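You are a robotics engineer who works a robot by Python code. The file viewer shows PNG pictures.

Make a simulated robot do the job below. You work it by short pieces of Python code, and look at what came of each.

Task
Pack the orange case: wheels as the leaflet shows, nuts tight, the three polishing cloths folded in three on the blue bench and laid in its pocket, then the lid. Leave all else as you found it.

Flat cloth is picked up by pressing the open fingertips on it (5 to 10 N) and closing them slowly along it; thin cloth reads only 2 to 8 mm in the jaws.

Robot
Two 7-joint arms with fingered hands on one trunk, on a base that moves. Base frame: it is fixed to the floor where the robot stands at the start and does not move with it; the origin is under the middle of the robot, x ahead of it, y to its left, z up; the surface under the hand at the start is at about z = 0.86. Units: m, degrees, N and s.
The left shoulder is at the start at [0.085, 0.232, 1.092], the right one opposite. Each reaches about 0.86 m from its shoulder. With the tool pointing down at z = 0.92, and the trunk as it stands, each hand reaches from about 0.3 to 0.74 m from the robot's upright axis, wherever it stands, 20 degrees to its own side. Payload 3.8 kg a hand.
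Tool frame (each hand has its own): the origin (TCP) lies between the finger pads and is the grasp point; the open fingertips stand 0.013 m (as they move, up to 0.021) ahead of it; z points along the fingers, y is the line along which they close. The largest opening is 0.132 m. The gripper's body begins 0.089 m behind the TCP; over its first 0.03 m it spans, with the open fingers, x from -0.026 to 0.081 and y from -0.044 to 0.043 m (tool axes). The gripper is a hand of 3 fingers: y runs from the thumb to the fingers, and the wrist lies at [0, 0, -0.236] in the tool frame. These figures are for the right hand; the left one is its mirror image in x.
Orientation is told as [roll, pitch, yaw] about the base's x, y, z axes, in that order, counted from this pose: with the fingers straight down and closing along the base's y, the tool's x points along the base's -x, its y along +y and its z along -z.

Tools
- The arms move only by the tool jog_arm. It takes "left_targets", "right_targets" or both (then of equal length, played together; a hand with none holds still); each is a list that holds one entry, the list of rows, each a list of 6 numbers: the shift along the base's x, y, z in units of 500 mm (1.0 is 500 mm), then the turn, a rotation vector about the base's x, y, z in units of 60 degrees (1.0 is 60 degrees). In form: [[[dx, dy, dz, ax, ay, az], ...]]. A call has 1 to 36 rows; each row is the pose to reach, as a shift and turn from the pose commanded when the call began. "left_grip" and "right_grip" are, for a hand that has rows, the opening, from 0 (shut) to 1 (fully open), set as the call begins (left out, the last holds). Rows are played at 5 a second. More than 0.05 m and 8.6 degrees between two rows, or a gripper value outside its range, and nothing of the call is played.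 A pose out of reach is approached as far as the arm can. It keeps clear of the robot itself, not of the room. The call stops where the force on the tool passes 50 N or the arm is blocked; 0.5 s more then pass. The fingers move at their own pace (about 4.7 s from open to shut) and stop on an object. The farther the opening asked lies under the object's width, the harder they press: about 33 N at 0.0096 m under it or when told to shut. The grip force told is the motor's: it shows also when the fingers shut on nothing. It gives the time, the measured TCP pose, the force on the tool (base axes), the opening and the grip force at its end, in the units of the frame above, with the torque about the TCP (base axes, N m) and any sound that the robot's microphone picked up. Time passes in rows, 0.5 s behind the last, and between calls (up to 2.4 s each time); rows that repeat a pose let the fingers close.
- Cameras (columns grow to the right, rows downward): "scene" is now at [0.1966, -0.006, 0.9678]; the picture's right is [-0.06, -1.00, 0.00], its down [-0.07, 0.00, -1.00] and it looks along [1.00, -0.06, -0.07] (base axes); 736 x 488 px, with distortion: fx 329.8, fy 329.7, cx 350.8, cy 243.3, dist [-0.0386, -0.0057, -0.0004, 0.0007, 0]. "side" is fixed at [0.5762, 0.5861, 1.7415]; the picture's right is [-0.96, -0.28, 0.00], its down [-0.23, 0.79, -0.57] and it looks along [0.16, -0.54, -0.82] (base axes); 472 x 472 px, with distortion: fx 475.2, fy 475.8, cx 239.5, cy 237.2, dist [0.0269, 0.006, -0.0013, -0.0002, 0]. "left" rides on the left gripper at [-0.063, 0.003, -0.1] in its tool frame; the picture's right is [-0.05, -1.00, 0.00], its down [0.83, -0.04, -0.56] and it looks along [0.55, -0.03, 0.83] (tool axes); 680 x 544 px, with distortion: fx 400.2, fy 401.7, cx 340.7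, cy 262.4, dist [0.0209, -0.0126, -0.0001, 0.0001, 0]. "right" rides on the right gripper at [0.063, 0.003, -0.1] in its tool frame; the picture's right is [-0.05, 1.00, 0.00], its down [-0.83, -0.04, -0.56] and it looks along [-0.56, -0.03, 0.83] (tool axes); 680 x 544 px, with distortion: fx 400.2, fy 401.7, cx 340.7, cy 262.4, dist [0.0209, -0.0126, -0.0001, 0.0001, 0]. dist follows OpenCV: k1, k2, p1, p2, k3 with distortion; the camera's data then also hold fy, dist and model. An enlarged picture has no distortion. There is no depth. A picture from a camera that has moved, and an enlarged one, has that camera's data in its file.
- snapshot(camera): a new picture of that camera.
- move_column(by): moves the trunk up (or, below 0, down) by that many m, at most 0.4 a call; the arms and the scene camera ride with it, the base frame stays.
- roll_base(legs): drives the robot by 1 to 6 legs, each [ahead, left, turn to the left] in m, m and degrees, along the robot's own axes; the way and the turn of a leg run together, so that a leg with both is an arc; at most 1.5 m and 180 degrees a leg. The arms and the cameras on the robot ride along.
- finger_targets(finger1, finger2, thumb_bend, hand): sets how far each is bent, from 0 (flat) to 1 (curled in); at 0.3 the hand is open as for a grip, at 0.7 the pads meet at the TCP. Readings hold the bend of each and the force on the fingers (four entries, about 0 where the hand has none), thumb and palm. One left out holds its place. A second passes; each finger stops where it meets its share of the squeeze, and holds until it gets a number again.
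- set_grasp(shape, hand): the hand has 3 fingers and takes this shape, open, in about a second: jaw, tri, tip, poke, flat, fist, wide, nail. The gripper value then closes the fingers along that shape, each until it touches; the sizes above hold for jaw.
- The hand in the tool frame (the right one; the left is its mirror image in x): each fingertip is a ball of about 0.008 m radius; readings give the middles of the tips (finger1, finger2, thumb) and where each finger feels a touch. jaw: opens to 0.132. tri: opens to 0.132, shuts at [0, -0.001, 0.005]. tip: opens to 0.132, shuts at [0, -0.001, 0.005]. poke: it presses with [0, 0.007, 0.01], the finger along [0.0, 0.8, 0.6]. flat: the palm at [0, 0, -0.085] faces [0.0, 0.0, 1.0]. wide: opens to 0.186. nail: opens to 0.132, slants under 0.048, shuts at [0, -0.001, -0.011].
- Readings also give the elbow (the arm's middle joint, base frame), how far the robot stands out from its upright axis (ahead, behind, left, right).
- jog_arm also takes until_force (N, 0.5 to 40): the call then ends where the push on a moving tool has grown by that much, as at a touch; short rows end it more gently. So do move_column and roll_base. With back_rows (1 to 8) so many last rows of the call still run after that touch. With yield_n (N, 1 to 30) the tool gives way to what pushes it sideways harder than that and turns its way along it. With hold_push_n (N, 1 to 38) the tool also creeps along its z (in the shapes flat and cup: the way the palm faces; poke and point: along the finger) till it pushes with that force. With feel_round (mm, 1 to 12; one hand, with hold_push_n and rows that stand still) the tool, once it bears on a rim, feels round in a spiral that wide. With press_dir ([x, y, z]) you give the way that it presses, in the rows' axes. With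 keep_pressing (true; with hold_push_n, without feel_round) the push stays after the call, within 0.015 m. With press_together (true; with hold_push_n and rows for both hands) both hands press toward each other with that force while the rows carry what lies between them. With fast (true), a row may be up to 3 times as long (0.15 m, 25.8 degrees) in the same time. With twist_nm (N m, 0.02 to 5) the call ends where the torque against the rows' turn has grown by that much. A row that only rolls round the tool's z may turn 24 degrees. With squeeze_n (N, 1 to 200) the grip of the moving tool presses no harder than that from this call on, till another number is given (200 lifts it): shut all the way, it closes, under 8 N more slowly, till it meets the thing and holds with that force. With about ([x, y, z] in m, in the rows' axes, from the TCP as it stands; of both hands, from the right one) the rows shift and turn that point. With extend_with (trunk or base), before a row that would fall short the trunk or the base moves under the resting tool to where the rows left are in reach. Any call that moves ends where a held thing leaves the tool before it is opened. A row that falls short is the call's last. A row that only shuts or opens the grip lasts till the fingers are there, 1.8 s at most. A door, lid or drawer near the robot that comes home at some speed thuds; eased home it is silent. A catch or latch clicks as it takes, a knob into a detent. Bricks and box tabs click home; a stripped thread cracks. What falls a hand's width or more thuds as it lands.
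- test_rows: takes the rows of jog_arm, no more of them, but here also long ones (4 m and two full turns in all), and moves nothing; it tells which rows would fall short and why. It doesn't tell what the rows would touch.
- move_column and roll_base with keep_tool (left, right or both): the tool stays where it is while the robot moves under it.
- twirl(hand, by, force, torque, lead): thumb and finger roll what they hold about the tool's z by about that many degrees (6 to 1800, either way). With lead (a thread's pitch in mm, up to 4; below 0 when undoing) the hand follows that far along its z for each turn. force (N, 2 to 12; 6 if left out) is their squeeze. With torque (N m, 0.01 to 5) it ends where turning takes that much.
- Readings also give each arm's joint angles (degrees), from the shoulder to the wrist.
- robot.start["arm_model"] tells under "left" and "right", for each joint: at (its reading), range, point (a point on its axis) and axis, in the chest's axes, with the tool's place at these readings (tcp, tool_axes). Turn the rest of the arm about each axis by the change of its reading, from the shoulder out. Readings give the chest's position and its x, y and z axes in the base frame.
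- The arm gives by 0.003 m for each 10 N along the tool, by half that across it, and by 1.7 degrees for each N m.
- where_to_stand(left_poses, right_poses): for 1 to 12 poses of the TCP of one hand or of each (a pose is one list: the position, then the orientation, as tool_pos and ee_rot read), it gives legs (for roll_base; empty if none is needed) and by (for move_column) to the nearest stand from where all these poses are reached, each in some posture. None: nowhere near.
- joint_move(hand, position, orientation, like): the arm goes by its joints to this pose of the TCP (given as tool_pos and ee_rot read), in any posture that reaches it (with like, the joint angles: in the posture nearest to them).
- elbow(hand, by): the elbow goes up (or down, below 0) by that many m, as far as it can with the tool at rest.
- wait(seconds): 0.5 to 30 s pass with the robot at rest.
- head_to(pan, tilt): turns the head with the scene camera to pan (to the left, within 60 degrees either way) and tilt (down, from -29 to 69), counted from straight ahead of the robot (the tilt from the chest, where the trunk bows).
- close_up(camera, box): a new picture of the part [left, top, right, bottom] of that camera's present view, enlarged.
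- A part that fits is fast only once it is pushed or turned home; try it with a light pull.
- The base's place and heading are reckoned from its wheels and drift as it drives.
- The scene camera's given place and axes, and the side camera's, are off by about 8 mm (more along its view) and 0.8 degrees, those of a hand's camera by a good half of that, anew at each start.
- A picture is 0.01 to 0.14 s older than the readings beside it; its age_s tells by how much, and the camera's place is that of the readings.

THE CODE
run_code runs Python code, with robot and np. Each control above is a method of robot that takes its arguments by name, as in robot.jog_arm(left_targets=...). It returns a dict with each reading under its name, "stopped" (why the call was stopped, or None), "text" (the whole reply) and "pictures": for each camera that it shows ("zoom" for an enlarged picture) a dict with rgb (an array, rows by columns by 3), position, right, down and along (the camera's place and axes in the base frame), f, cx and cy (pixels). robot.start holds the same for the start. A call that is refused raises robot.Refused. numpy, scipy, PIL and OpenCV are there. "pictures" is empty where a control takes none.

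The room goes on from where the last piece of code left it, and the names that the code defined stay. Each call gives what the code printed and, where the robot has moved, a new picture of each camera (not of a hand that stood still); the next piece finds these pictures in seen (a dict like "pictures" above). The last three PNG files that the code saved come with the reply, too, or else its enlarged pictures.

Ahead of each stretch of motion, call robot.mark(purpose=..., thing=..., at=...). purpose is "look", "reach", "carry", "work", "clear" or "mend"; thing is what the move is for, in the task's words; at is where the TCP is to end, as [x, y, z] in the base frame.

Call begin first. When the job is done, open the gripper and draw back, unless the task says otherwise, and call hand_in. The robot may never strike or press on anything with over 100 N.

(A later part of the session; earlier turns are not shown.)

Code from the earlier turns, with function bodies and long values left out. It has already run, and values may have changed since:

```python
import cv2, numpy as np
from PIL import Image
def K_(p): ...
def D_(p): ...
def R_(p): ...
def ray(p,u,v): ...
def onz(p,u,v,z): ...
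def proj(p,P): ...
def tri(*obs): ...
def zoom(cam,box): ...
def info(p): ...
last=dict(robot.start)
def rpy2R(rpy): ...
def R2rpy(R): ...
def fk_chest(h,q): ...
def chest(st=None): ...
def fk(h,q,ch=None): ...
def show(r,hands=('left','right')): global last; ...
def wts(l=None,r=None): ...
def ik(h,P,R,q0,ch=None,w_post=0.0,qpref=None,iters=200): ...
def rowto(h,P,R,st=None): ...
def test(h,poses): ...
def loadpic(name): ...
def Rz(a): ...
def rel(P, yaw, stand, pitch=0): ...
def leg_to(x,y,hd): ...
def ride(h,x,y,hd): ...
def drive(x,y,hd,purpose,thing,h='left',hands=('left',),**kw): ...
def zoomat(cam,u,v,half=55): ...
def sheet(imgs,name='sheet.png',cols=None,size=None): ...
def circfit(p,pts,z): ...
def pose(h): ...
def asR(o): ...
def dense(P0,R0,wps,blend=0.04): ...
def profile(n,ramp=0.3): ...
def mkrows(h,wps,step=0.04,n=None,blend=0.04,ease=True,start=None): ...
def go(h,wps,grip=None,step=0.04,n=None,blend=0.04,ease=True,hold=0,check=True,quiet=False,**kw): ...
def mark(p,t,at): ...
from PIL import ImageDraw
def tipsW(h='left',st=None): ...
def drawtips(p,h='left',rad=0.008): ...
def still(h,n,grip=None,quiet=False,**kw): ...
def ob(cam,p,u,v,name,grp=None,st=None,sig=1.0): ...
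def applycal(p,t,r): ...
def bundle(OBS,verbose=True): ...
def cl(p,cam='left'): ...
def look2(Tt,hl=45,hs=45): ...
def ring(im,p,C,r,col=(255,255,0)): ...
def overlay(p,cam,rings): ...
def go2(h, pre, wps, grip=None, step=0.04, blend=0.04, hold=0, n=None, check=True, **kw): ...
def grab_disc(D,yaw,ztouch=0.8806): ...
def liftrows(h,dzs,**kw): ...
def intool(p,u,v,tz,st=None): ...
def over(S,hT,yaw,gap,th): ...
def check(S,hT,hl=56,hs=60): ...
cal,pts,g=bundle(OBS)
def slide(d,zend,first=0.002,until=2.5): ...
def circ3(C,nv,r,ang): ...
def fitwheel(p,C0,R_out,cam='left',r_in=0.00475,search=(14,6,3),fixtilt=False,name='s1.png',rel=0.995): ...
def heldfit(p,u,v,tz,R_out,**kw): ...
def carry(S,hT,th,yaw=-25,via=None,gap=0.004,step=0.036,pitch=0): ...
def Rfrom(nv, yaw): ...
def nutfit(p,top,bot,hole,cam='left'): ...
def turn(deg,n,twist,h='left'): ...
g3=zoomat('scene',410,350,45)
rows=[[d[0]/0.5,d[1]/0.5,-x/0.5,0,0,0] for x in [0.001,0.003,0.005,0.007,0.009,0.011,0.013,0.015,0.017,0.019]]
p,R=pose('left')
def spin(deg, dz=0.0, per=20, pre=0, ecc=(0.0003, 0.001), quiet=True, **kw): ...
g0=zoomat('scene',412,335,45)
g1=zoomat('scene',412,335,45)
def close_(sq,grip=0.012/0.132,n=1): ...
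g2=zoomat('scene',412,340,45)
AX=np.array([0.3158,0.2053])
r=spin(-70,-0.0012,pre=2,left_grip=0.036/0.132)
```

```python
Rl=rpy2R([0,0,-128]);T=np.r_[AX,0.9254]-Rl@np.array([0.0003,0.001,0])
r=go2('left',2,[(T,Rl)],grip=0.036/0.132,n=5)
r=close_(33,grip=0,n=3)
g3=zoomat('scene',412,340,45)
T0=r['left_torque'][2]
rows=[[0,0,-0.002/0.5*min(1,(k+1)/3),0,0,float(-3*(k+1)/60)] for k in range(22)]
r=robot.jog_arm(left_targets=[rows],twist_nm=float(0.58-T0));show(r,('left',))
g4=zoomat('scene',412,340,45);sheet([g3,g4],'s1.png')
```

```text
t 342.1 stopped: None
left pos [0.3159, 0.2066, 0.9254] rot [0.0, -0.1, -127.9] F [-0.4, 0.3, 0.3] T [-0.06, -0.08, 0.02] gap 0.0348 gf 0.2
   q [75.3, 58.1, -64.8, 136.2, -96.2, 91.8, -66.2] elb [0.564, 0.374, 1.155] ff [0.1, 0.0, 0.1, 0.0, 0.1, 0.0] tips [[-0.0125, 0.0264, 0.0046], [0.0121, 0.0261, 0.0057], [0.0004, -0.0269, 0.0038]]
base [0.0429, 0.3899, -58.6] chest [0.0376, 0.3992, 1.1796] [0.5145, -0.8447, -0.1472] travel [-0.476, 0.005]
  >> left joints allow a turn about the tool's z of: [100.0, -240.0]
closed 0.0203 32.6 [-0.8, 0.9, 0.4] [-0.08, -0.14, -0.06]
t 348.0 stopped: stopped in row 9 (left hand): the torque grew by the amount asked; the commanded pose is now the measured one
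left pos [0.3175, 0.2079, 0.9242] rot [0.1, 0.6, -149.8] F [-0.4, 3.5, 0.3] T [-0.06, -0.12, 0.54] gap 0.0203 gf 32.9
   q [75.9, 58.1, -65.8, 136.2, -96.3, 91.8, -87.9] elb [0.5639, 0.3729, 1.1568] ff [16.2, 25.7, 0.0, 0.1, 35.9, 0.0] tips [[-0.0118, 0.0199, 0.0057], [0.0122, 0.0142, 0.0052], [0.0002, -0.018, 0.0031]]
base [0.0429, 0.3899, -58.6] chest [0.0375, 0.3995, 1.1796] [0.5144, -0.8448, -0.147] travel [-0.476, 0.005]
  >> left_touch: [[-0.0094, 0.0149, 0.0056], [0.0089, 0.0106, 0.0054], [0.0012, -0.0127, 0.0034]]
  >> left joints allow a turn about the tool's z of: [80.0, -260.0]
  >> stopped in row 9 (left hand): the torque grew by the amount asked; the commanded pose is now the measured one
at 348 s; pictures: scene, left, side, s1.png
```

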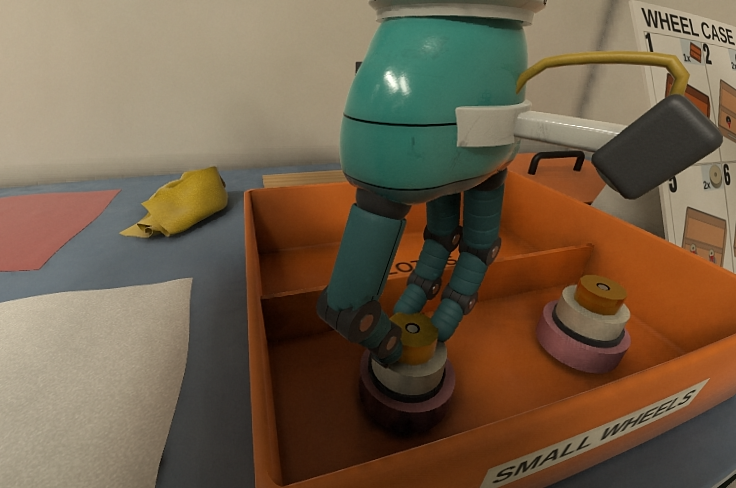

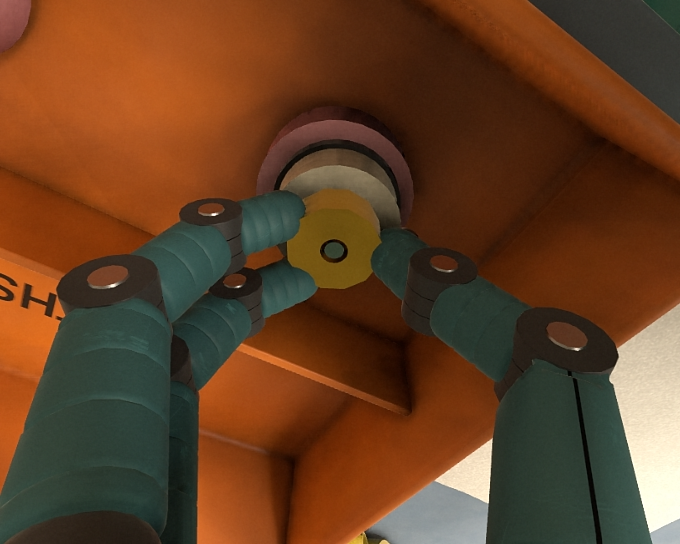

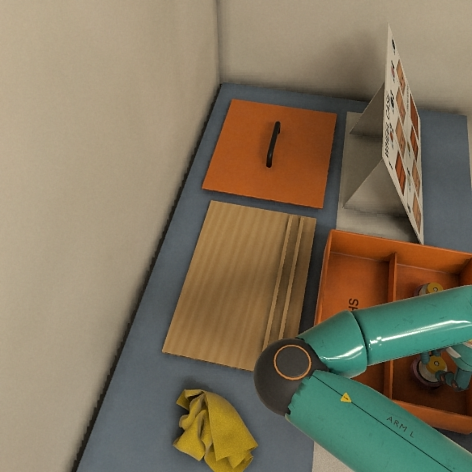

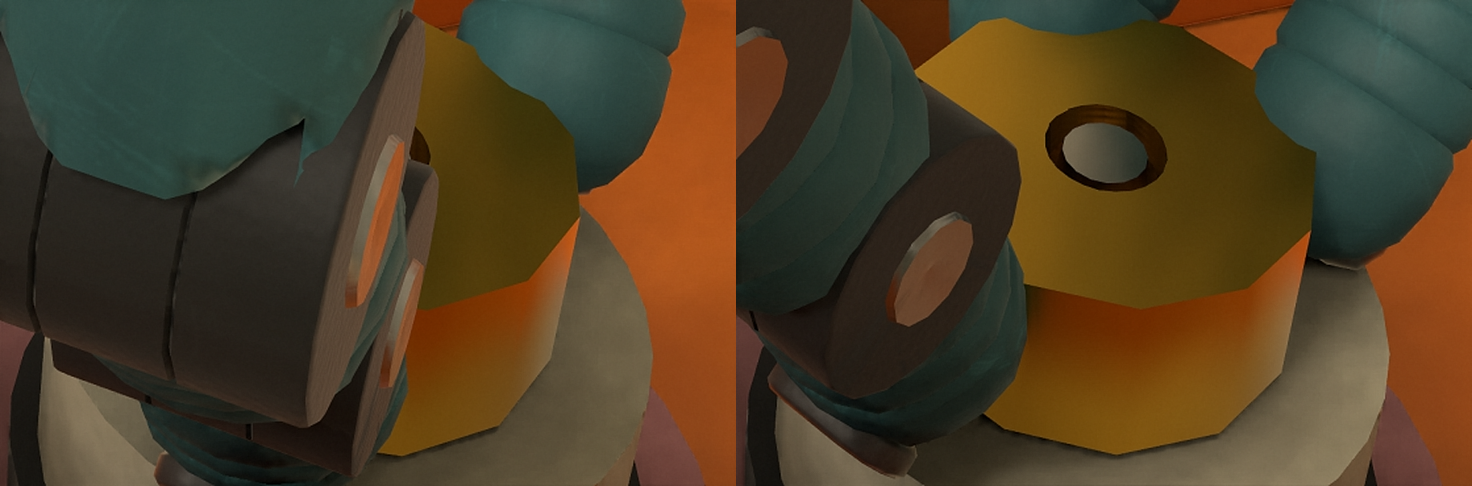

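```python
p,R=pose('left')
mark('clear','second nut',[0.36,0.16,1.08])
r=go2('left',3,[([p[0],p[1]-0.002,0.985],None),([0.355,0.135,1.08],[0,0,-149])],grip=0.046/0.132,step=0.03,blend=0.02,squeeze_n=10)
gz=zoomat('scene',495,345,170)
mark('reach','polishing cloths (beige)',[0.25,0.62,0.87])
r=robot.roll_base(legs=[leg_to(-0.085,0.48,3.0)]);show(r)
r=robot.head_to(pan=0,tilt=32);show(r,())
```

```text
t 352.0 stopped: None
left pos [0.3549, 0.1349, 1.0799] rot [0.1, 0.1, -150.2] F [-0.6, 0.0, 0.2] T [0.0, -0.11, 0.01] gap 0.0462 gf 0.0
   q [95.3, 59.3, -58.9, 115.2, -74.9, 100.7, -102.5] elb [0.5499, 0.3522, 1.2541] ff [0.0, 0.0, 0.0, 0.1, 0.1, 0.1] tips [[-0.0119, 0.0308, 0.0048], [0.0124, 0.0317, 0.0054], [-0.0006, -0.032, 0.0034]]
base [0.0429, 0.3899, -58.6] chest [0.0373, 0.3998, 1.1803] [0.5148, -0.8452, -0.1434] travel [-0.476, 0.005]
  >> left joints allow a turn about the tool's z of: [70.0, -280.0]
t 355.2 stopped: None
left pos [0.2929, 0.6255, 1.0788] rot [0.0, 0.2, -88.9] F [-0.3, -0.7, 0.4] T [0.11, -0.06, 0.01] gap 0.0462 gf 0.1
   q [95.3, 59.2, -58.9, 115.1, -75.0, 100.7, -102.5] elb [0.196, 0.9019, 1.2531] ff [0.0, 0.0, 0.1, 0.1, 0.0, 0.0] tips [[-0.0119, 0.0308, 0.0048], [0.0124, 0.0317, 0.0054], [-0.0006, -0.032, 0.0034]]
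right pos [0.2173, 0.4076, 1.1955] rot [0.0, 0.5, 2.6] F [0.3, -0.1, 0.3] T [0.01, 0.04, -0.03] gap 0.132 gf 0.1
   q [109.9, 51.6, -49.1, 114.8, 122.8, -109.3, 7.4] elb [0.2411, 0.1321, 1.319] ff [0.0, 0.0, 0.1, 0.0, 0.0, 0.1] tips [[0.0122, 0.0732, 0.005], [-0.0115, 0.0743, 0.0048], [-0.0004, -0.0748, 0.0033]]
base [-0.0781, 0.4779, 2.5] chest [-0.0921, 0.4744, 1.1802] [0.9885, 0.0458, -0.1443] travel [-0.477, 0.004]
t 356.7 stopped: None
base [-0.0783, 0.478, 2.5] chest [-0.0933, 0.4749, 1.1802] [0.9886, 0.0461, -0.1435] travel [-0.477, 0.004]
at 357 s; pictures: scene, right, left, side, 543_zoom.png
```

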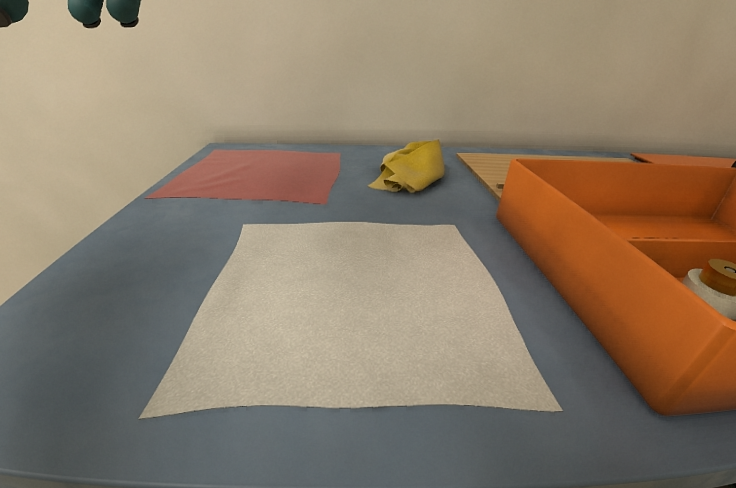

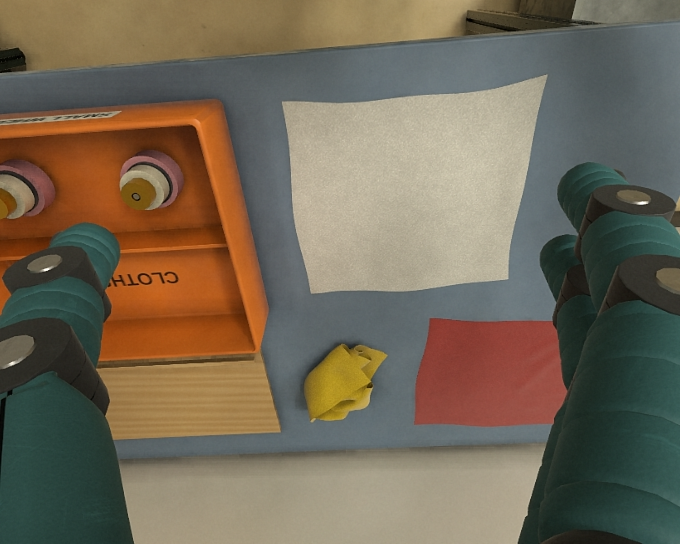

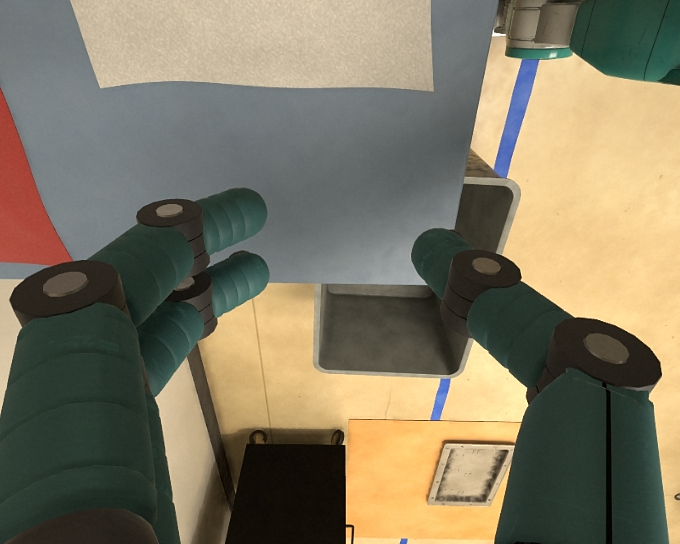

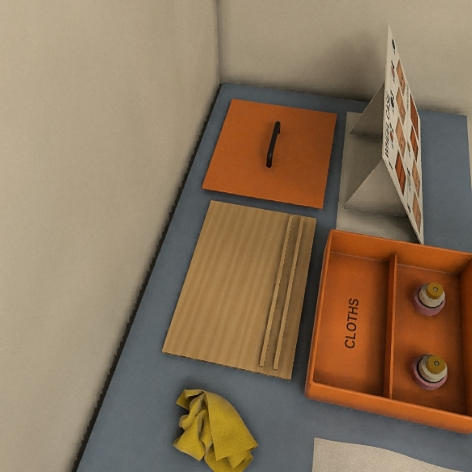

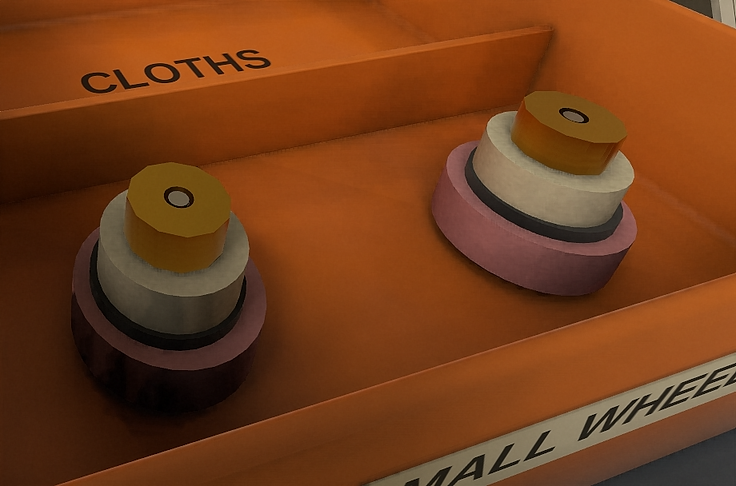

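```python
P5=dict(seen);st5=dict(last)
cal['right']=(np.zeros(3),np.zeros(3))
Sx=cl(P5['scene'],'scene');Lx=cl(P5['left']);Rx=P5['right']
print('NL',tri((Sx,139,418),(Lx,433,91)),'FL',tri((Sx,243,224.5),(Lx,100,88)))
print('with right: NR',tri((Sx,563,411),(Rx,282,101)),'FR',tri((Sx,455,225),(Rx,310,293)),'NL',tri((Sx,139,418),(Rx,548,74)))
ZB=0.855
for n,u,v in [('NL',139,418),('NR',563,411),('FL',243,224.5),('FR',455,225),('pNL',144,198),('pNR',327,204),('pFR',341,152),('pFL',214,150)]: print(n,onz(Sx,u,v,ZB))
def ortho(p,x0,x1,y0,y1,z,res=0.0007,grid=0.05):
    xs=np.arange(x1,x0,-res);ys=np.arange(y1,y0,-res);X,Y=np.meshgrid(xs,ys,indexing='ij')
    P=np.c_[X.ravel(),Y.ravel(),np.full(X.size,z)];uv=proj(p,P);bad=((P-np.array(p['position']))@np.array(p['along']))<=0.01;uv[bad]=-10
    im=cv2.remap(p['rgb'],uv[:,0].reshape(X.shape).astype(np.float32),uv[:,1].reshape(X.shape).astype(np.float32),cv2.INTER_LINEAR)
    I=Image.fromarray(im);d=ImageDraw.Draw(I)
    for x in np.arange(np.ceil(x0/grid)*grid,x1,grid):
        v=(x1-x)/res;d.text((2,v-10),'%.2f'%x,fill=(255,255,0))
        for y in np.arange(np.ceil(y0/grid)*grid,y1,grid):
            u=(y1-y)/res;d.line([u-3,v,u+3,v],fill=(0,255,0));d.line([u,v-3,u,v+3],fill=(0,255,0))
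    for y in np.arange(np.ceil(y0/grid)*grid,y1,grid): d.text(((y1-y)/res-10,2),'%.2f'%y,fill=(255,255,0))
    return np.array(I)
sheet([ortho(Sx,0.17,0.9,0.25,0.88,ZB,0.001),ortho(Rx,0.17,0.9,0.25,0.88,ZB,0.001)],'s1.png')
z1=zoom('scene',[130,370,290,450]);z2=zoom('right',[295,335,395,430]);sheet([z1,z2],'s2.png')
```

```text
NL (array([0.2204, 0.6138, 0.8634]), [0.0009, 0.0009]) FL (array([0.4687, 0.6285, 0.8623]), [0.0015, 0.0015])
with right: NR (array([0.2436, 0.3466, 0.8548]), [0.0006, 0.0006]) FR (array([0.4909, 0.3643, 0.8601]), [0.0002, 0.0002]) NL (array([0.2172, 0.6104, 0.8689]), [0.0006, 0.0006])
NL [0.2245 0.6203 0.855 ]
NR [0.2439 0.3471 0.855 ]
FL [0.4813 0.6353 0.855 ]
FR [0.5009 0.3613 0.855 ]
pNL [0.5527 0.8109 0.855 ]
pNR [0.5518 0.5345 0.855 ]
pFR [0.8177 0.5321 0.855 ]
pFL [0.8087 0.8063 0.855 ]
at 357 s; pictures: s1.png, s2.png
```

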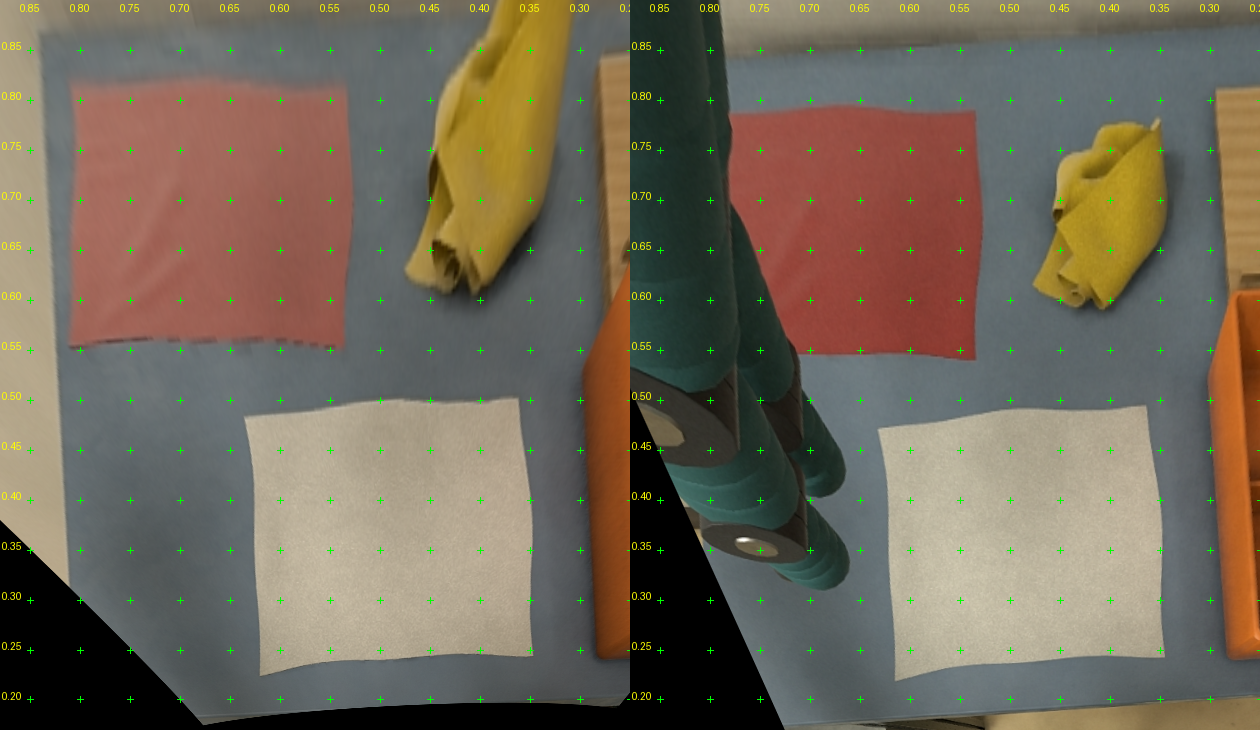

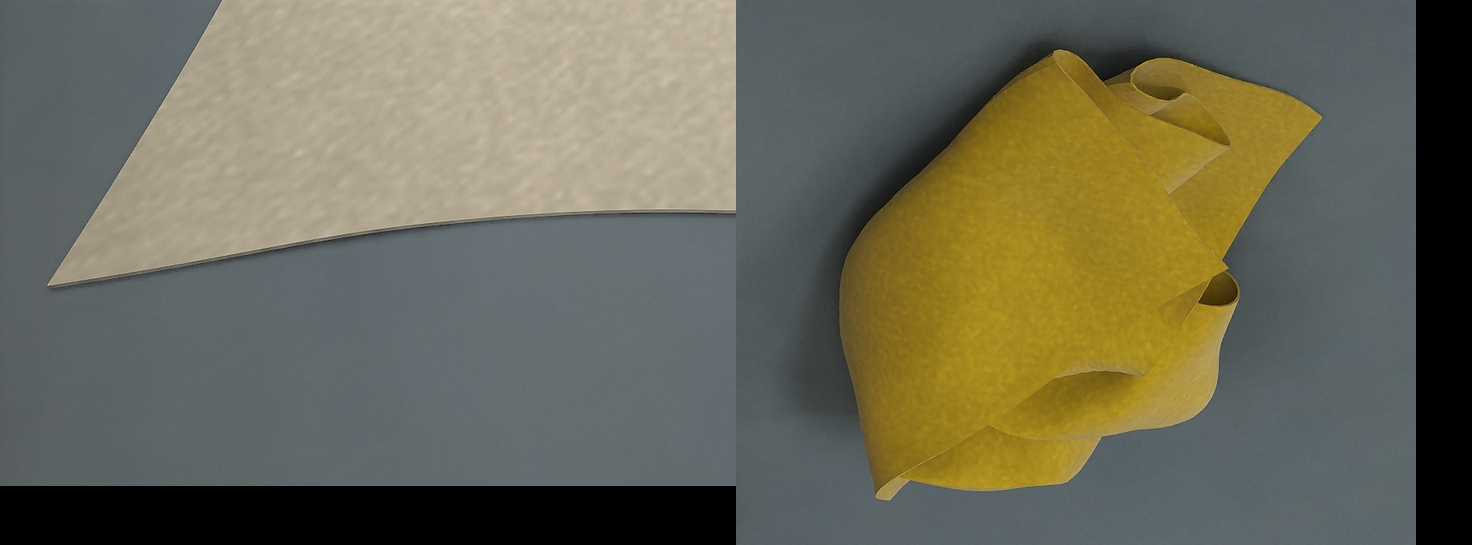

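```python
def pathlen(h,wps,blend): 
    P0,R0=pose(h);return dense(P0,R0,wps,blend)[0][-1]
def both(L,Rr,gl=None,gr=None,step=0.04,n=None,blend=0.03,ease=True,hold=0,pre=0,check=True,quiet=False,**kw):
    if n is None: n=max(len(mkrows('left',L,step,None,blend,ease)),len(mkrows('right',Rr,step,None,blend,ease)))
    a=mkrows('left',L,step,n,blend,ease);b=mkrows('right',Rr,step,n,blend,ease)
    a=[[0.]*6]*pre+a+[a[-1]]*hold;b=[[0.]*6]*pre+b+[b[-1]]*hold
    return play(a,b,gl,gr,check,quiet,**kw)
def play(a,b,gl=None,gr=None,check=True,quiet=False,**kw):
    if check:
        t=robot.test_rows(left_targets=[a],right_targets=[b])['text']
        if 'fall short' in t: raise Exception('NOT MOVED: '+t)
    if gl is not None: kw['left_grip']=float(gl)
    if gr is not None: kw['right_grip']=float(gr)
    r=robot.jog_arm(left_targets=[a],right_targets=[b],**kw)
    if quiet: last.update({k:v for k,v in r.items() if k not in('pictures','text')});print('stopped',r['stopped'],r['left_tool_pos'],r['right_tool_pos'],r['left_wrist_force'],r['right_wrist_force'])
    else: show(r)
    return r
ZB=0.858
CA=3.8;ex=Rz(CA)@[1,0,0];ey=Rz(CA)@[0,1,0]
eL=np.array([0.2285,0.590,0]);eR=np.array([0.2435,0.374,0])   # near-edge points
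gL=eL+ex*0.029+[0,0,0.915];gR=eR+ex*0.029+[0,0,0.915]
mark('reach','polishing cloths (beige, near edge)',gL-[0,0,0.04])
r=both([(gL+[0.015,0.012,0.07],[0,0,CA-90]),(gL,[0,0,CA-90])],[(gR+[0.0,-0.01,0.16],[0,0,CA-70]),(gR+[0,0,0.06],[0,0,CA-90]),(gR,[0,0,CA-90])],gl=0.032/0.132,gr=0.032/0.132,hold=1,blend=0.02)
```

```text
t 361.0 stopped: None
left pos [0.2576, 0.5919, 0.9149] rot [-0.1, 0.2, -86.1] F [-0.5, -0.5, 0.4] T [0.07, -0.09, 0.02] gap 0.0318 gf 0.0
   q [80.5, 50.7, -70.6, 123.6, -96.6, 89.0, -89.7] elb [0.21, 0.886, 1.1611] ff [0.0, 0.1, 0.0, 0.0, 0.0, 0.1] tips [[-0.0121, 0.0243, 0.0059], [0.0125, 0.0224, 0.0051], [0.0003, -0.0249, 0.0041]]
right pos [0.2725, 0.3764, 0.9146] rot [0.1, 0.0, -86.3] F [0.0, 0.3, 0.4] T [-0.05, 0.0, -0.02] gap 0.0312 gf 0.0
   q [91.3, 55.8, -84.0, 124.3, 87.5, -77.4, 86.6] elb [0.244, 0.0861, 1.2171] ff [0.0, 0.1, 0.0, 0.0, 0.1, 0.0] tips [[0.0121, 0.0238, 0.0046], [-0.0116, 0.0236, 0.0047], [0.0002, -0.0246, 0.0038]]
base [-0.0783, 0.478, 2.5] chest [-0.0937, 0.4749, 1.1804] [0.9888, 0.0461, -0.1418] travel [-0.477, 0.004]
  >> left joints allow a turn about the tool's z of: [80.0, -260.0]
  >> right joints allow a turn about the tool's z of: [80.0, -250.0]
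at 361 s; pictures: scene, right, left, side
```

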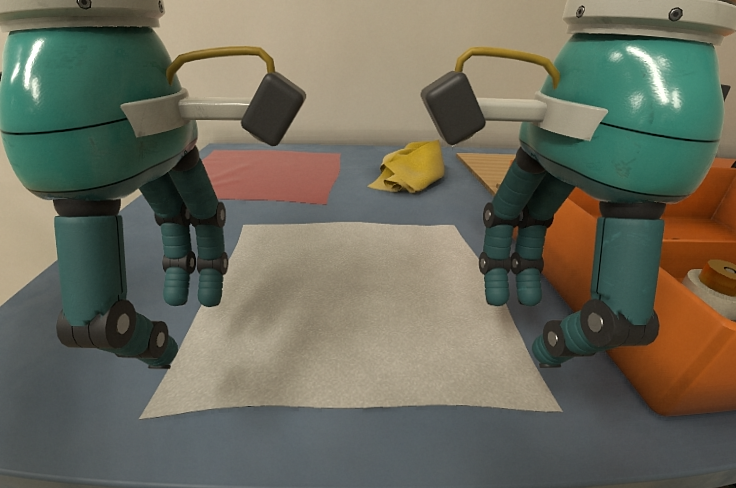

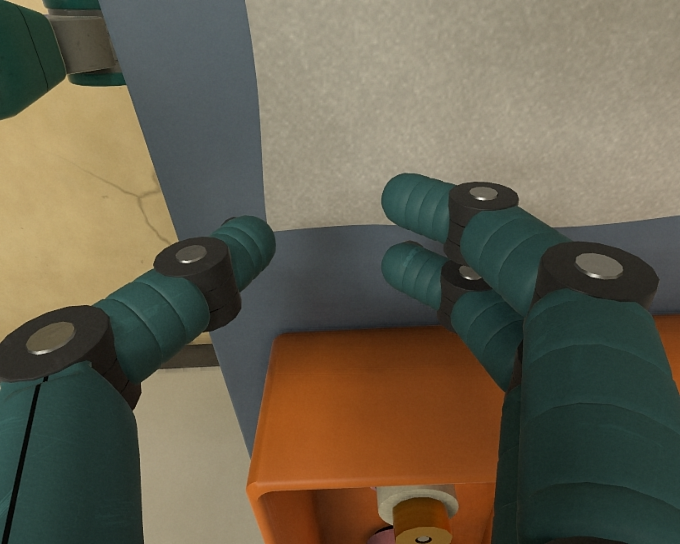

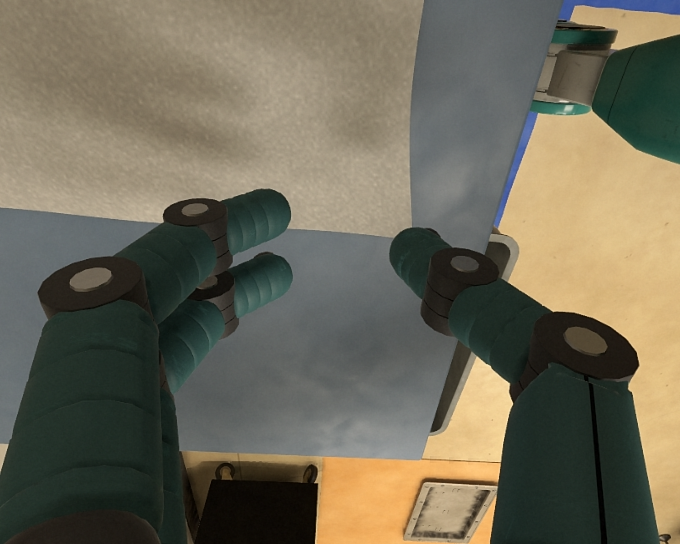

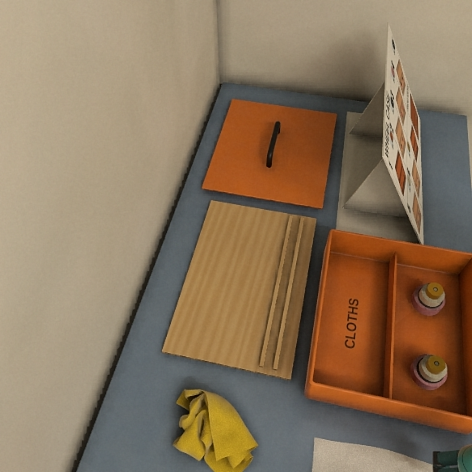

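```python
P6=dict(seen)
c3=zoomat('right',330,235,130);c4=zoomat('left',340,245,130)
sheet([drawtips(c3,'right'),drawtips(cl(c4),'left')],'s1.png')
print(proj(c3,tipsW('right')),proj(cl(c4),tipsW('left')))
for zz in (0.854,0.858,0.862):
    print(zz,'L edge',onz(cl(P6['left']),410,200,zz),onz(cl(P6['left']),411,140,zz),'L side',onz(cl(P6['left']),350,235,zz),'R edge',onz(P6['right'],265,200,zz),onz(P6['right'],260,120,zz),'R side',onz(P6['right'],330,227,zz))
print(tri((cl(P5['left']),433,91),(cl(P6['left']),413,239)),tri((P5['right'],282,101),(P6['right'],267,231)))
```

```text
[[578.4573 183.1659]
 [565.0486 358.9099]
 [159.9636 297.9803]] [[120.9882 183.5864]
 [148.47   358.3293]
 [524.8842 295.4755]]
0.854 L edge [0.2231 0.5967 0.854 ] [0.2282 0.5702 0.854 ] L side [0.2479 0.6176 0.854 ] R edge [0.2392 0.3635 0.854 ] [0.2404 0.3976 0.854 ] R side [0.2679 0.3504 0.854 ]
0.858 L edge [0.2241 0.595  0.858 ] [0.2291 0.5691 0.858 ] L side [0.2482 0.6154 0.858 ] R edge [0.24   0.3654 0.858 ] [0.2412 0.3986 0.858 ] R side [0.268  0.3526 0.858 ]
0.862 L edge [0.225  0.5933 0.862 ] [0.2299 0.568  0.862 ] L side [0.2486 0.6131 0.862 ] R edge [0.2408 0.3672 0.862 ] [0.242  0.3997 0.862 ] R side [0.2681 0.3548 0.862 ]
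(array([0.2194, 0.6137, 0.8592]), [0.0005, 0.0005]) (array([0.2409, 0.3482, 0.8577]), [0.0022, 0.0022])
at 361 s; pictures: s1.png
```

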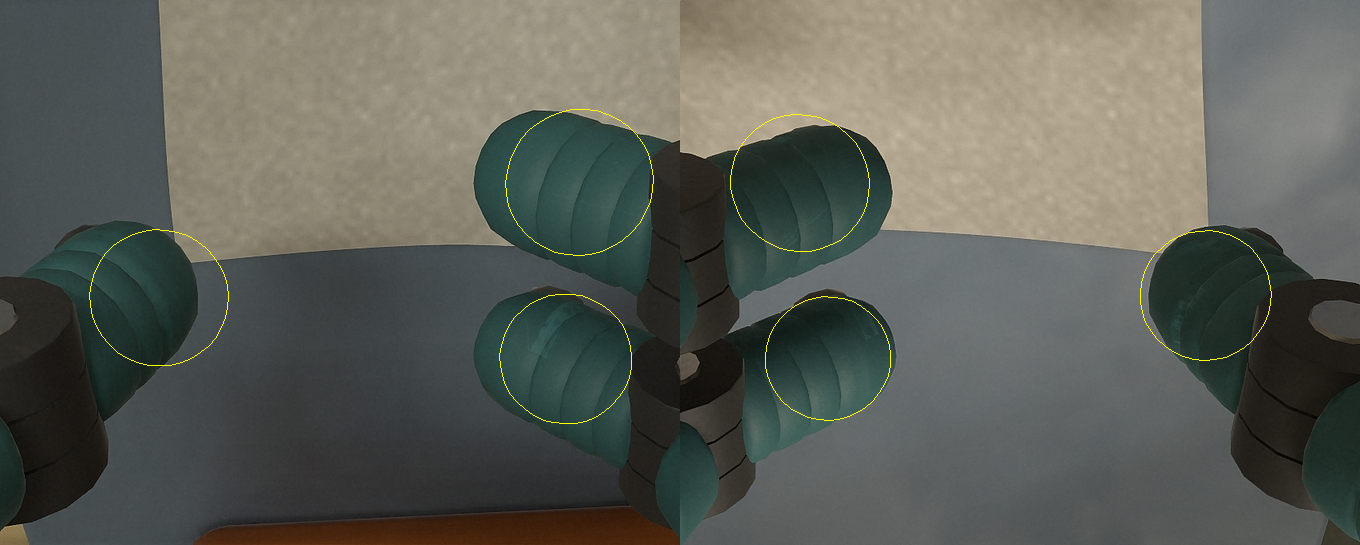

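```python
cal['right']=(np.array([0.0034,0.0004,0]),np.zeros(3))
Y=[0,0,CA-90]
gL=np.array([0.2585,0.590,0.882]);gR=np.array([0.276,0.378,0.882])
r=both([(gL,Y)],[(gR,Y)],step=0.016,quiet=True)
r=both([(gL-[0,0,0.018],Y)],[(gR-[0,0,0.018],Y)],step=0.003,ease=False,until_force=4,quiet=True)
Z6=[[0.]*6]
r=play(Z6*5,Z6*5,check=False,hold_push_n=7)
```

```text
stopped None [0.2582, 0.5895, 0.8821] [0.2764, 0.3774, 0.8823] [-0.5, -0.4, 0.4] [0.1, 0.0, 0.4]
stopped stopped in row 6 (left hand): the force on the tool changed by as much as was asked; the commanded pose now lies on the row's line, as far along as the tool got [0.2582, 0.5899, 0.8727] [0.2754, 0.3781, 0.8711] [-0.5, -0.3, 1.6] [0.1, 0.1, 0.6]
t 365.0 stopped: None
left pos [0.2583, 0.5898, 0.8724] rot [0.0, -0.2, -86.2] F [-1.0, 0.6, 7.8] T [0.06, 0.15, -0.02] gap 0.032 gf 0.1
   q [76.7, 49.0, -73.8, 121.8, -102.7, 86.0, -90.5] elb [0.2081, 0.8839, 1.1347] ff [0.0, 0.0, 0.0, 0.0, 0.1, 0.1] tips [[-0.0121, 0.0243, 0.0059], [0.0125, 0.0224, 0.0051], [0.0003, -0.0249, 0.0041]]
right pos [0.2755, 0.3778, 0.8706] rot [0.1, 0.0, -86.3] F [0.1, -0.8, 8.2] T [-0.07, 0.09, -0.01] gap 0.0315 gf 0.2
   q [88.0, 53.2, -87.8, 121.7, 81.8, -74.1, 86.7] elb [0.2491, 0.092, 1.1921] ff [0.0, 0.1, 0.1, 0.1, 0.0, 0.1] tips [[0.0121, 0.0238, 0.0046], [-0.0116, 0.0236, 0.0047], [0.0002, -0.0246, 0.0038]]
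base [-0.0783, 0.478, 2.5] chest [-0.0937, 0.4749, 1.1799] [0.9884, 0.046, -0.1447] travel [-0.477, 0.005]
  >> left joints allow a turn about the tool's z of: [80.0, -270.0]
  >> right joints allow a turn about the tool's z of: [90.0, -260.0]
at 365 s; pictures: scene, right, left, side
```

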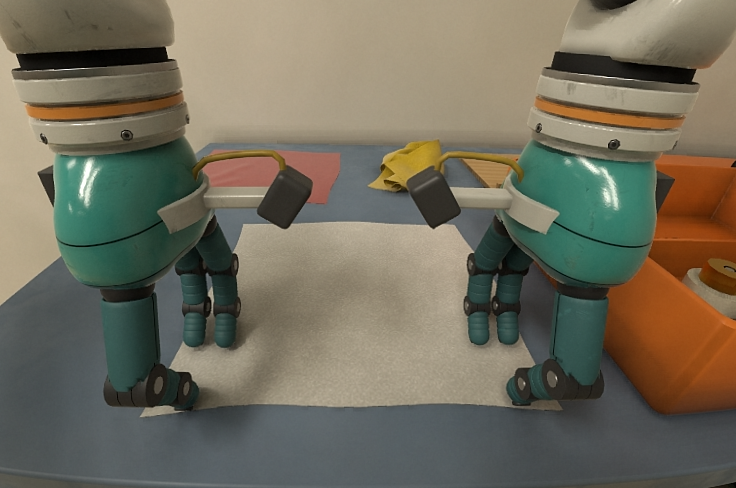

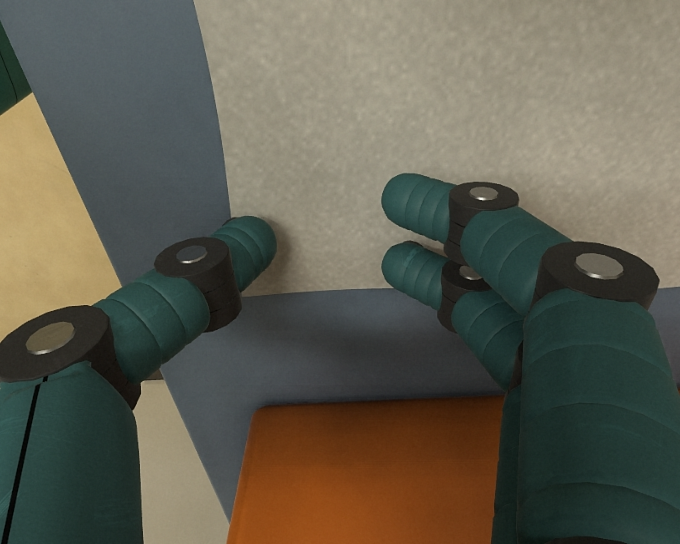

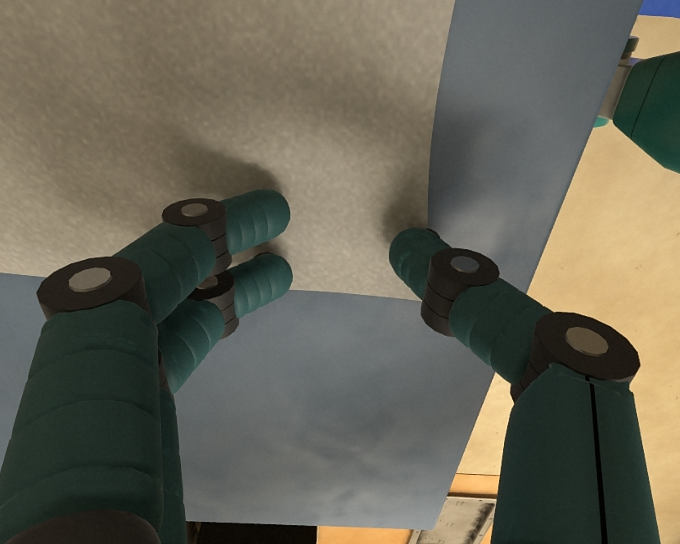

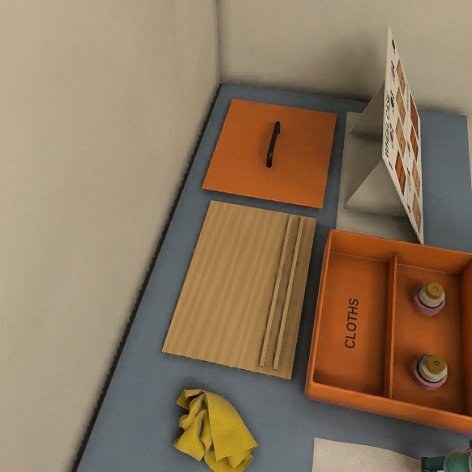

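```python
a=[[0,0,0,0,1.5/60,0]]*3;b=[[0,0,0,0,0.6/60,0]]*3
r=play(a,b,check=False,hold_push_n=7)
r=play(Z6*10,Z6*10,gl=0,gr=0,check=False,hold_push_n=7,squeeze_n=7)
z1=zoomat('left',340,245,130);z2=zoomat('right',330,235,130);sheet([z1,z2],'s1.png')
z3=zoom('scene',[130,320,290,430]);z4=zoom('scene',[430,320,590,430]);sheet([z3,z4],'s2.png')
```

```text
t 366.1 stopped: None
left pos [0.259, 0.5899, 0.8726] rot [-1.3, -0.2, -86.2] F [-0.6, 0.2, 8.1] T [0.1, -0.08, 0.01] gap 0.031 gf 0.1
   q [76.7, 48.9, -73.5, 120.7, -101.2, 86.0, -91.6] elb [0.2081, 0.8839, 1.1347] ff [0.1, 0.0, 0.0, 0.0, 0.1, 0.0] tips [[-0.0121, 0.0243, 0.0059], [0.0125, 0.0224, 0.0051], [0.0002, -0.0253, 0.0051]]
right pos [0.2766, 0.3781, 0.8694] rot [-0.6, 0.0, -86.2] F [0.7, 0.2, 4.1] T [-0.04, -0.02, -0.02] gap 0.0305 gf 5.2
   q [87.8, 53.0, -87.7, 120.8, 82.6, -74.1, 85.8] elb [0.2491, 0.093, 1.1909] ff [0.1, 0.1, 0.1, 0.1, 0.0, 0.1] tips [[0.0114, 0.0219, 0.0032], [-0.0114, 0.021, 0.0043], [0.0003, -0.0194, 0.003]]
base [-0.0783, 0.478, 2.5] chest [-0.0935, 0.4749, 1.1799] [0.9884, 0.0461, -0.1448] travel [-0.477, 0.005]
  >> left joints allow a turn about the tool's z of: [80.0, -270.0]
  >> right joints allow a turn about the tool's z of: [90.0, -260.0]
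t 370.4 stopped: None
left pos [0.2588, 0.5894, 0.8723] rot [-1.3, -0.4, -86.2] F [-0.3, -1.7, 7.0] T [0.01, -0.05, 0.02] gap 0.0 gf 7.2
   q [76.6, 48.9, -73.5, 120.6, -101.2, 85.8, -91.6] elb [0.2081, 0.8839, 1.1347] ff [0.0, 0.0, 0.1, 0.1, 0.1, 0.0] tips [[-0.0117, 0.005, 0.0063], [0.0124, 0.0044, 0.0038], [0.0, -0.0093, 0.004]]
right pos [0.2764, 0.3785, 0.8684] rot [-0.6, 0.2, -86.2] F [0.2, 1.6, 7.6] T [-0.06, 0.02, -0.01] gap 0.0105 gf 6.8
   q [87.6, 53.0, -87.7, 120.8, 82.4, -73.9, 85.8] elb [0.249, 0.0929, 1.1898] ff [0.0, 0.0, 0.0, 0.0, 0.0, 0.0] tips [[0.012, 0.009, 0.003], [-0.0123, 0.009, 0.0029], [-0.0003, -0.0082, 0.0017]]
base [-0.0783, 0.478, 2.5] chest [-0.0936, 0.4749, 1.1799] [0.9884, 0.046, -0.1448] travel [-0.477, 0.005]
  >> left joints allow a turn about the tool's z of: [80.0, -270.0]
  >> right joints allow a turn about the tool's z of: [90.0, -260.0]
at 370 s; pictures: scene, right, left, side, s1.png, s2.png
```

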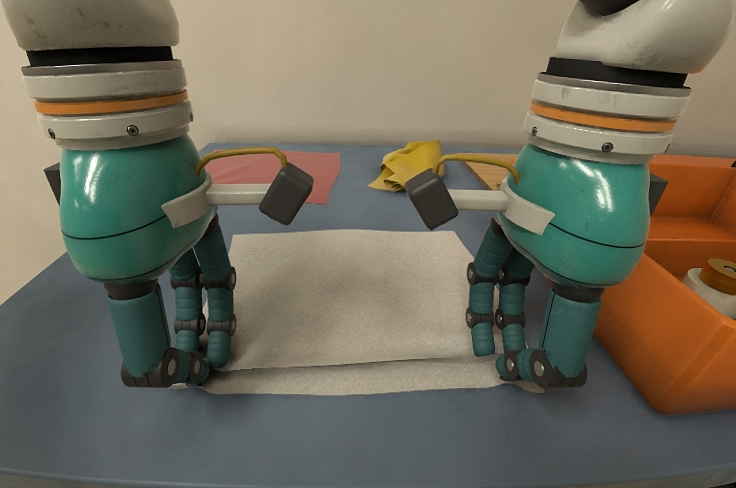

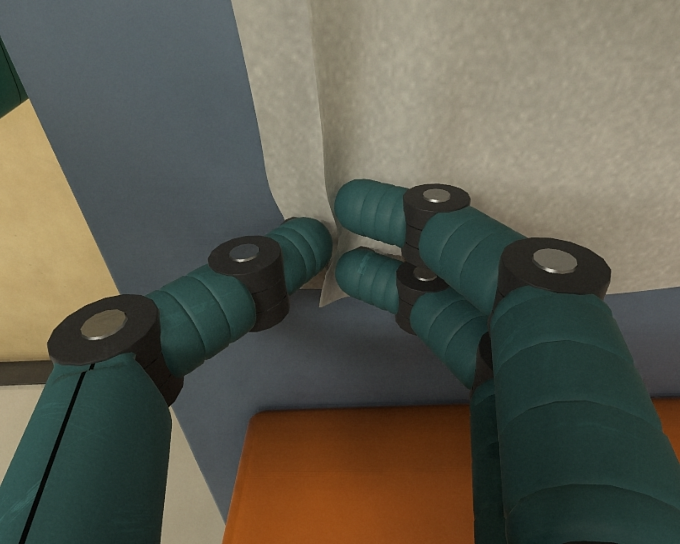

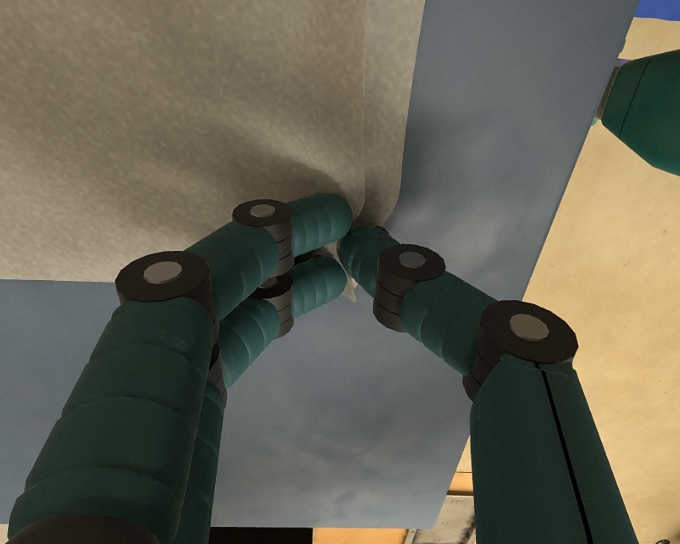

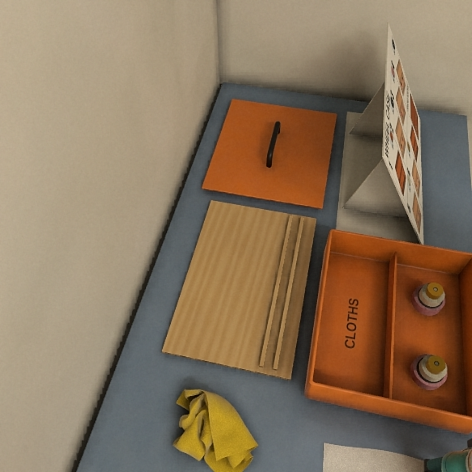

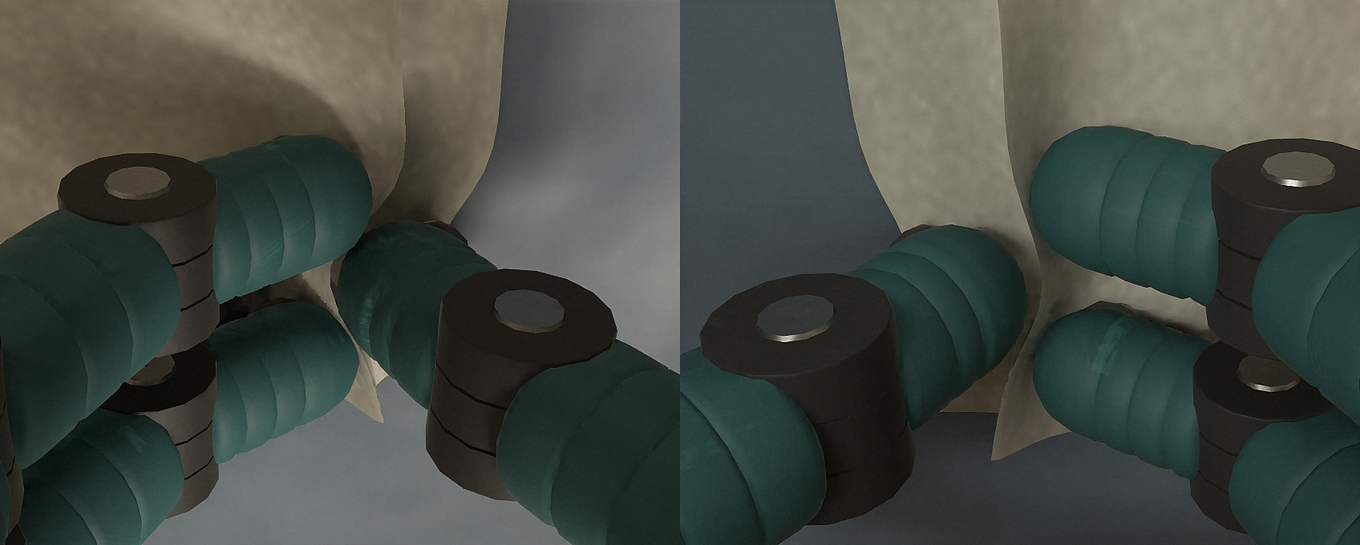

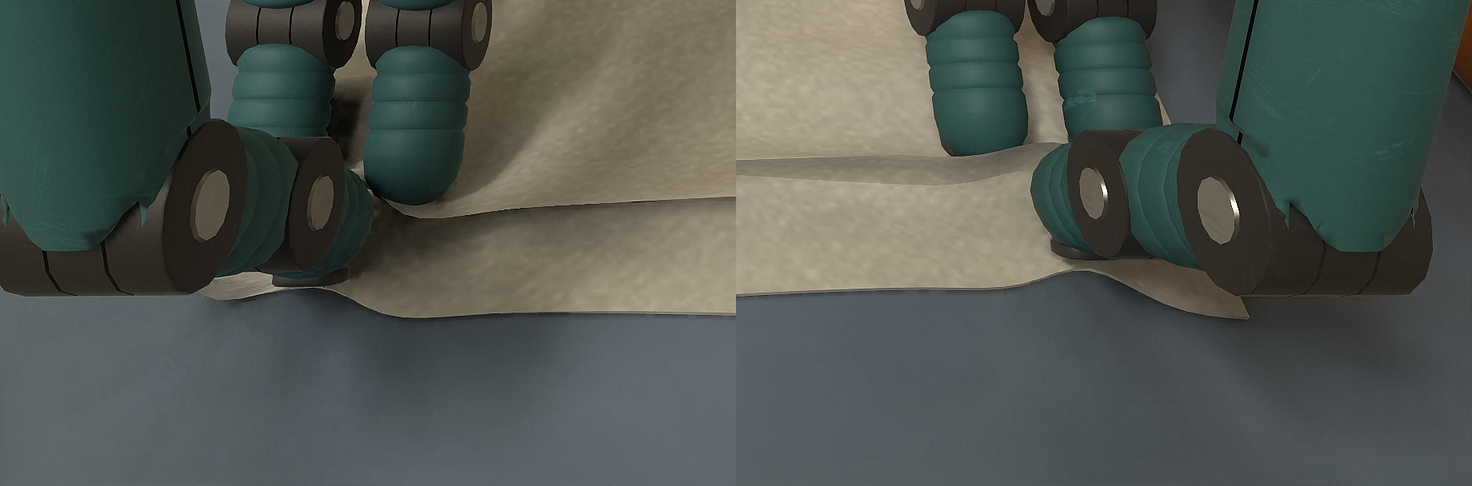

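```python
show(last,['left','right'])
print(list(last.keys()))
s=robot.snapshot(camera='scene'); l=robot.snapshot(camera='left'); r=robot.snapshot(camera='right'); sd=robot.snapshot(camera='side')
from PIL import Image
Image.fromarray(s['pictures']['scene']['rgb']).save('a_scene.png')
sheet([l['pictures']['left']['rgb'],r['pictures']['right']['rgb']],'a_hands.png')
Image.fromarray(sd['pictures']['side']['rgb']).resize((944,944)).save('a_side.png')
```

```text
t 370.4 stopped: None
left pos [0.2588, 0.5894, 0.8723] rot [-1.3, -0.4, -86.2] F [-0.3, -1.7, 7.0] T [0.01, -0.05, 0.02] gap 0.0 gf 7.2
   q [76.6, 48.9, -73.5, 120.6, -101.2, 85.8, -91.6] elb [0.2081, 0.8839, 1.1347] ff [0.0, 0.0, 0.1, 0.1, 0.1, 0.0] tips [[-0.0117, 0.005, 0.0063], [0.0124, 0.0044, 0.0038], [0.0, -0.0093, 0.004]]
right pos [0.2764, 0.3785, 0.8684] rot [-0.6, 0.2, -86.2] F [0.2, 1.6, 7.6] T [-0.06, 0.02, -0.01] gap 0.0105 gf 6.8
   q [87.6, 53.0, -87.7, 120.8, 82.4, -73.9, 85.8] elb [0.249, 0.0929, 1.1898] ff [0.0, 0.0, 0.0, 0.0, 0.0, 0.0] tips [[0.012, 0.009, 0.003], [-0.0123, 0.009, 0.0029], [-0.0003, -0.0082, 0.0017]]
base [-0.0783, 0.478, 2.5] chest [-0.0936, 0.4749, 1.1799] [0.9884, 0.046, -0.1448] travel [-0.477, 0.005]
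['stopped', 'text', 'time', 'left_tool_pos', 'left_ee_rot', 'left_wrist_force', 'left_torque', 'left_finger_gap', 'left_finger_force', 'left_shape', 'left_bend', 'left_finger forces', 'left_fingertips', 'left_joint angles', 'left_elbow', 'right_tool_pos', 'right_ee_rot', 'right_wrist_force', 'right_torque', 'right_finger_gap', 'right_finger_force', 'right_shape', 'right_bend', 'right_finger forces', 'right_fingertips', 'right_joint angles', 'right_elbow', 'trunk travel left (down, up)', 'robot x, y, heading', 'stands out', 'chest position', 'chest axes', 'head pan, tilt', 'pictures', 'arm_model', 'left_mean force', 'right_mean force', "left joints allow a turn about the tool's z of", 'left_touch', 'stopped in row 3 (left hand)', 'stopped in row 7 (left hand)', 'stopped in row 11 (left hand)', 'stopped in row 5 (left hand)', 'stopped in row 16 (left hand)', 'stopped in row 15 (left hand)', 'stopped in row 4 (left hand)', 'stopped in row 9 (left hand)', 'fingers rolled', 'strokes', 'stopped in row 8 (left hand)', 'stopped in row 10 (left hand)', "right joints allow a turn about the tool's z of", 'stopped in row 6 (left hand)']
at 370 s; pictures: a_scene.png, a_hands.png, a_side.png
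```

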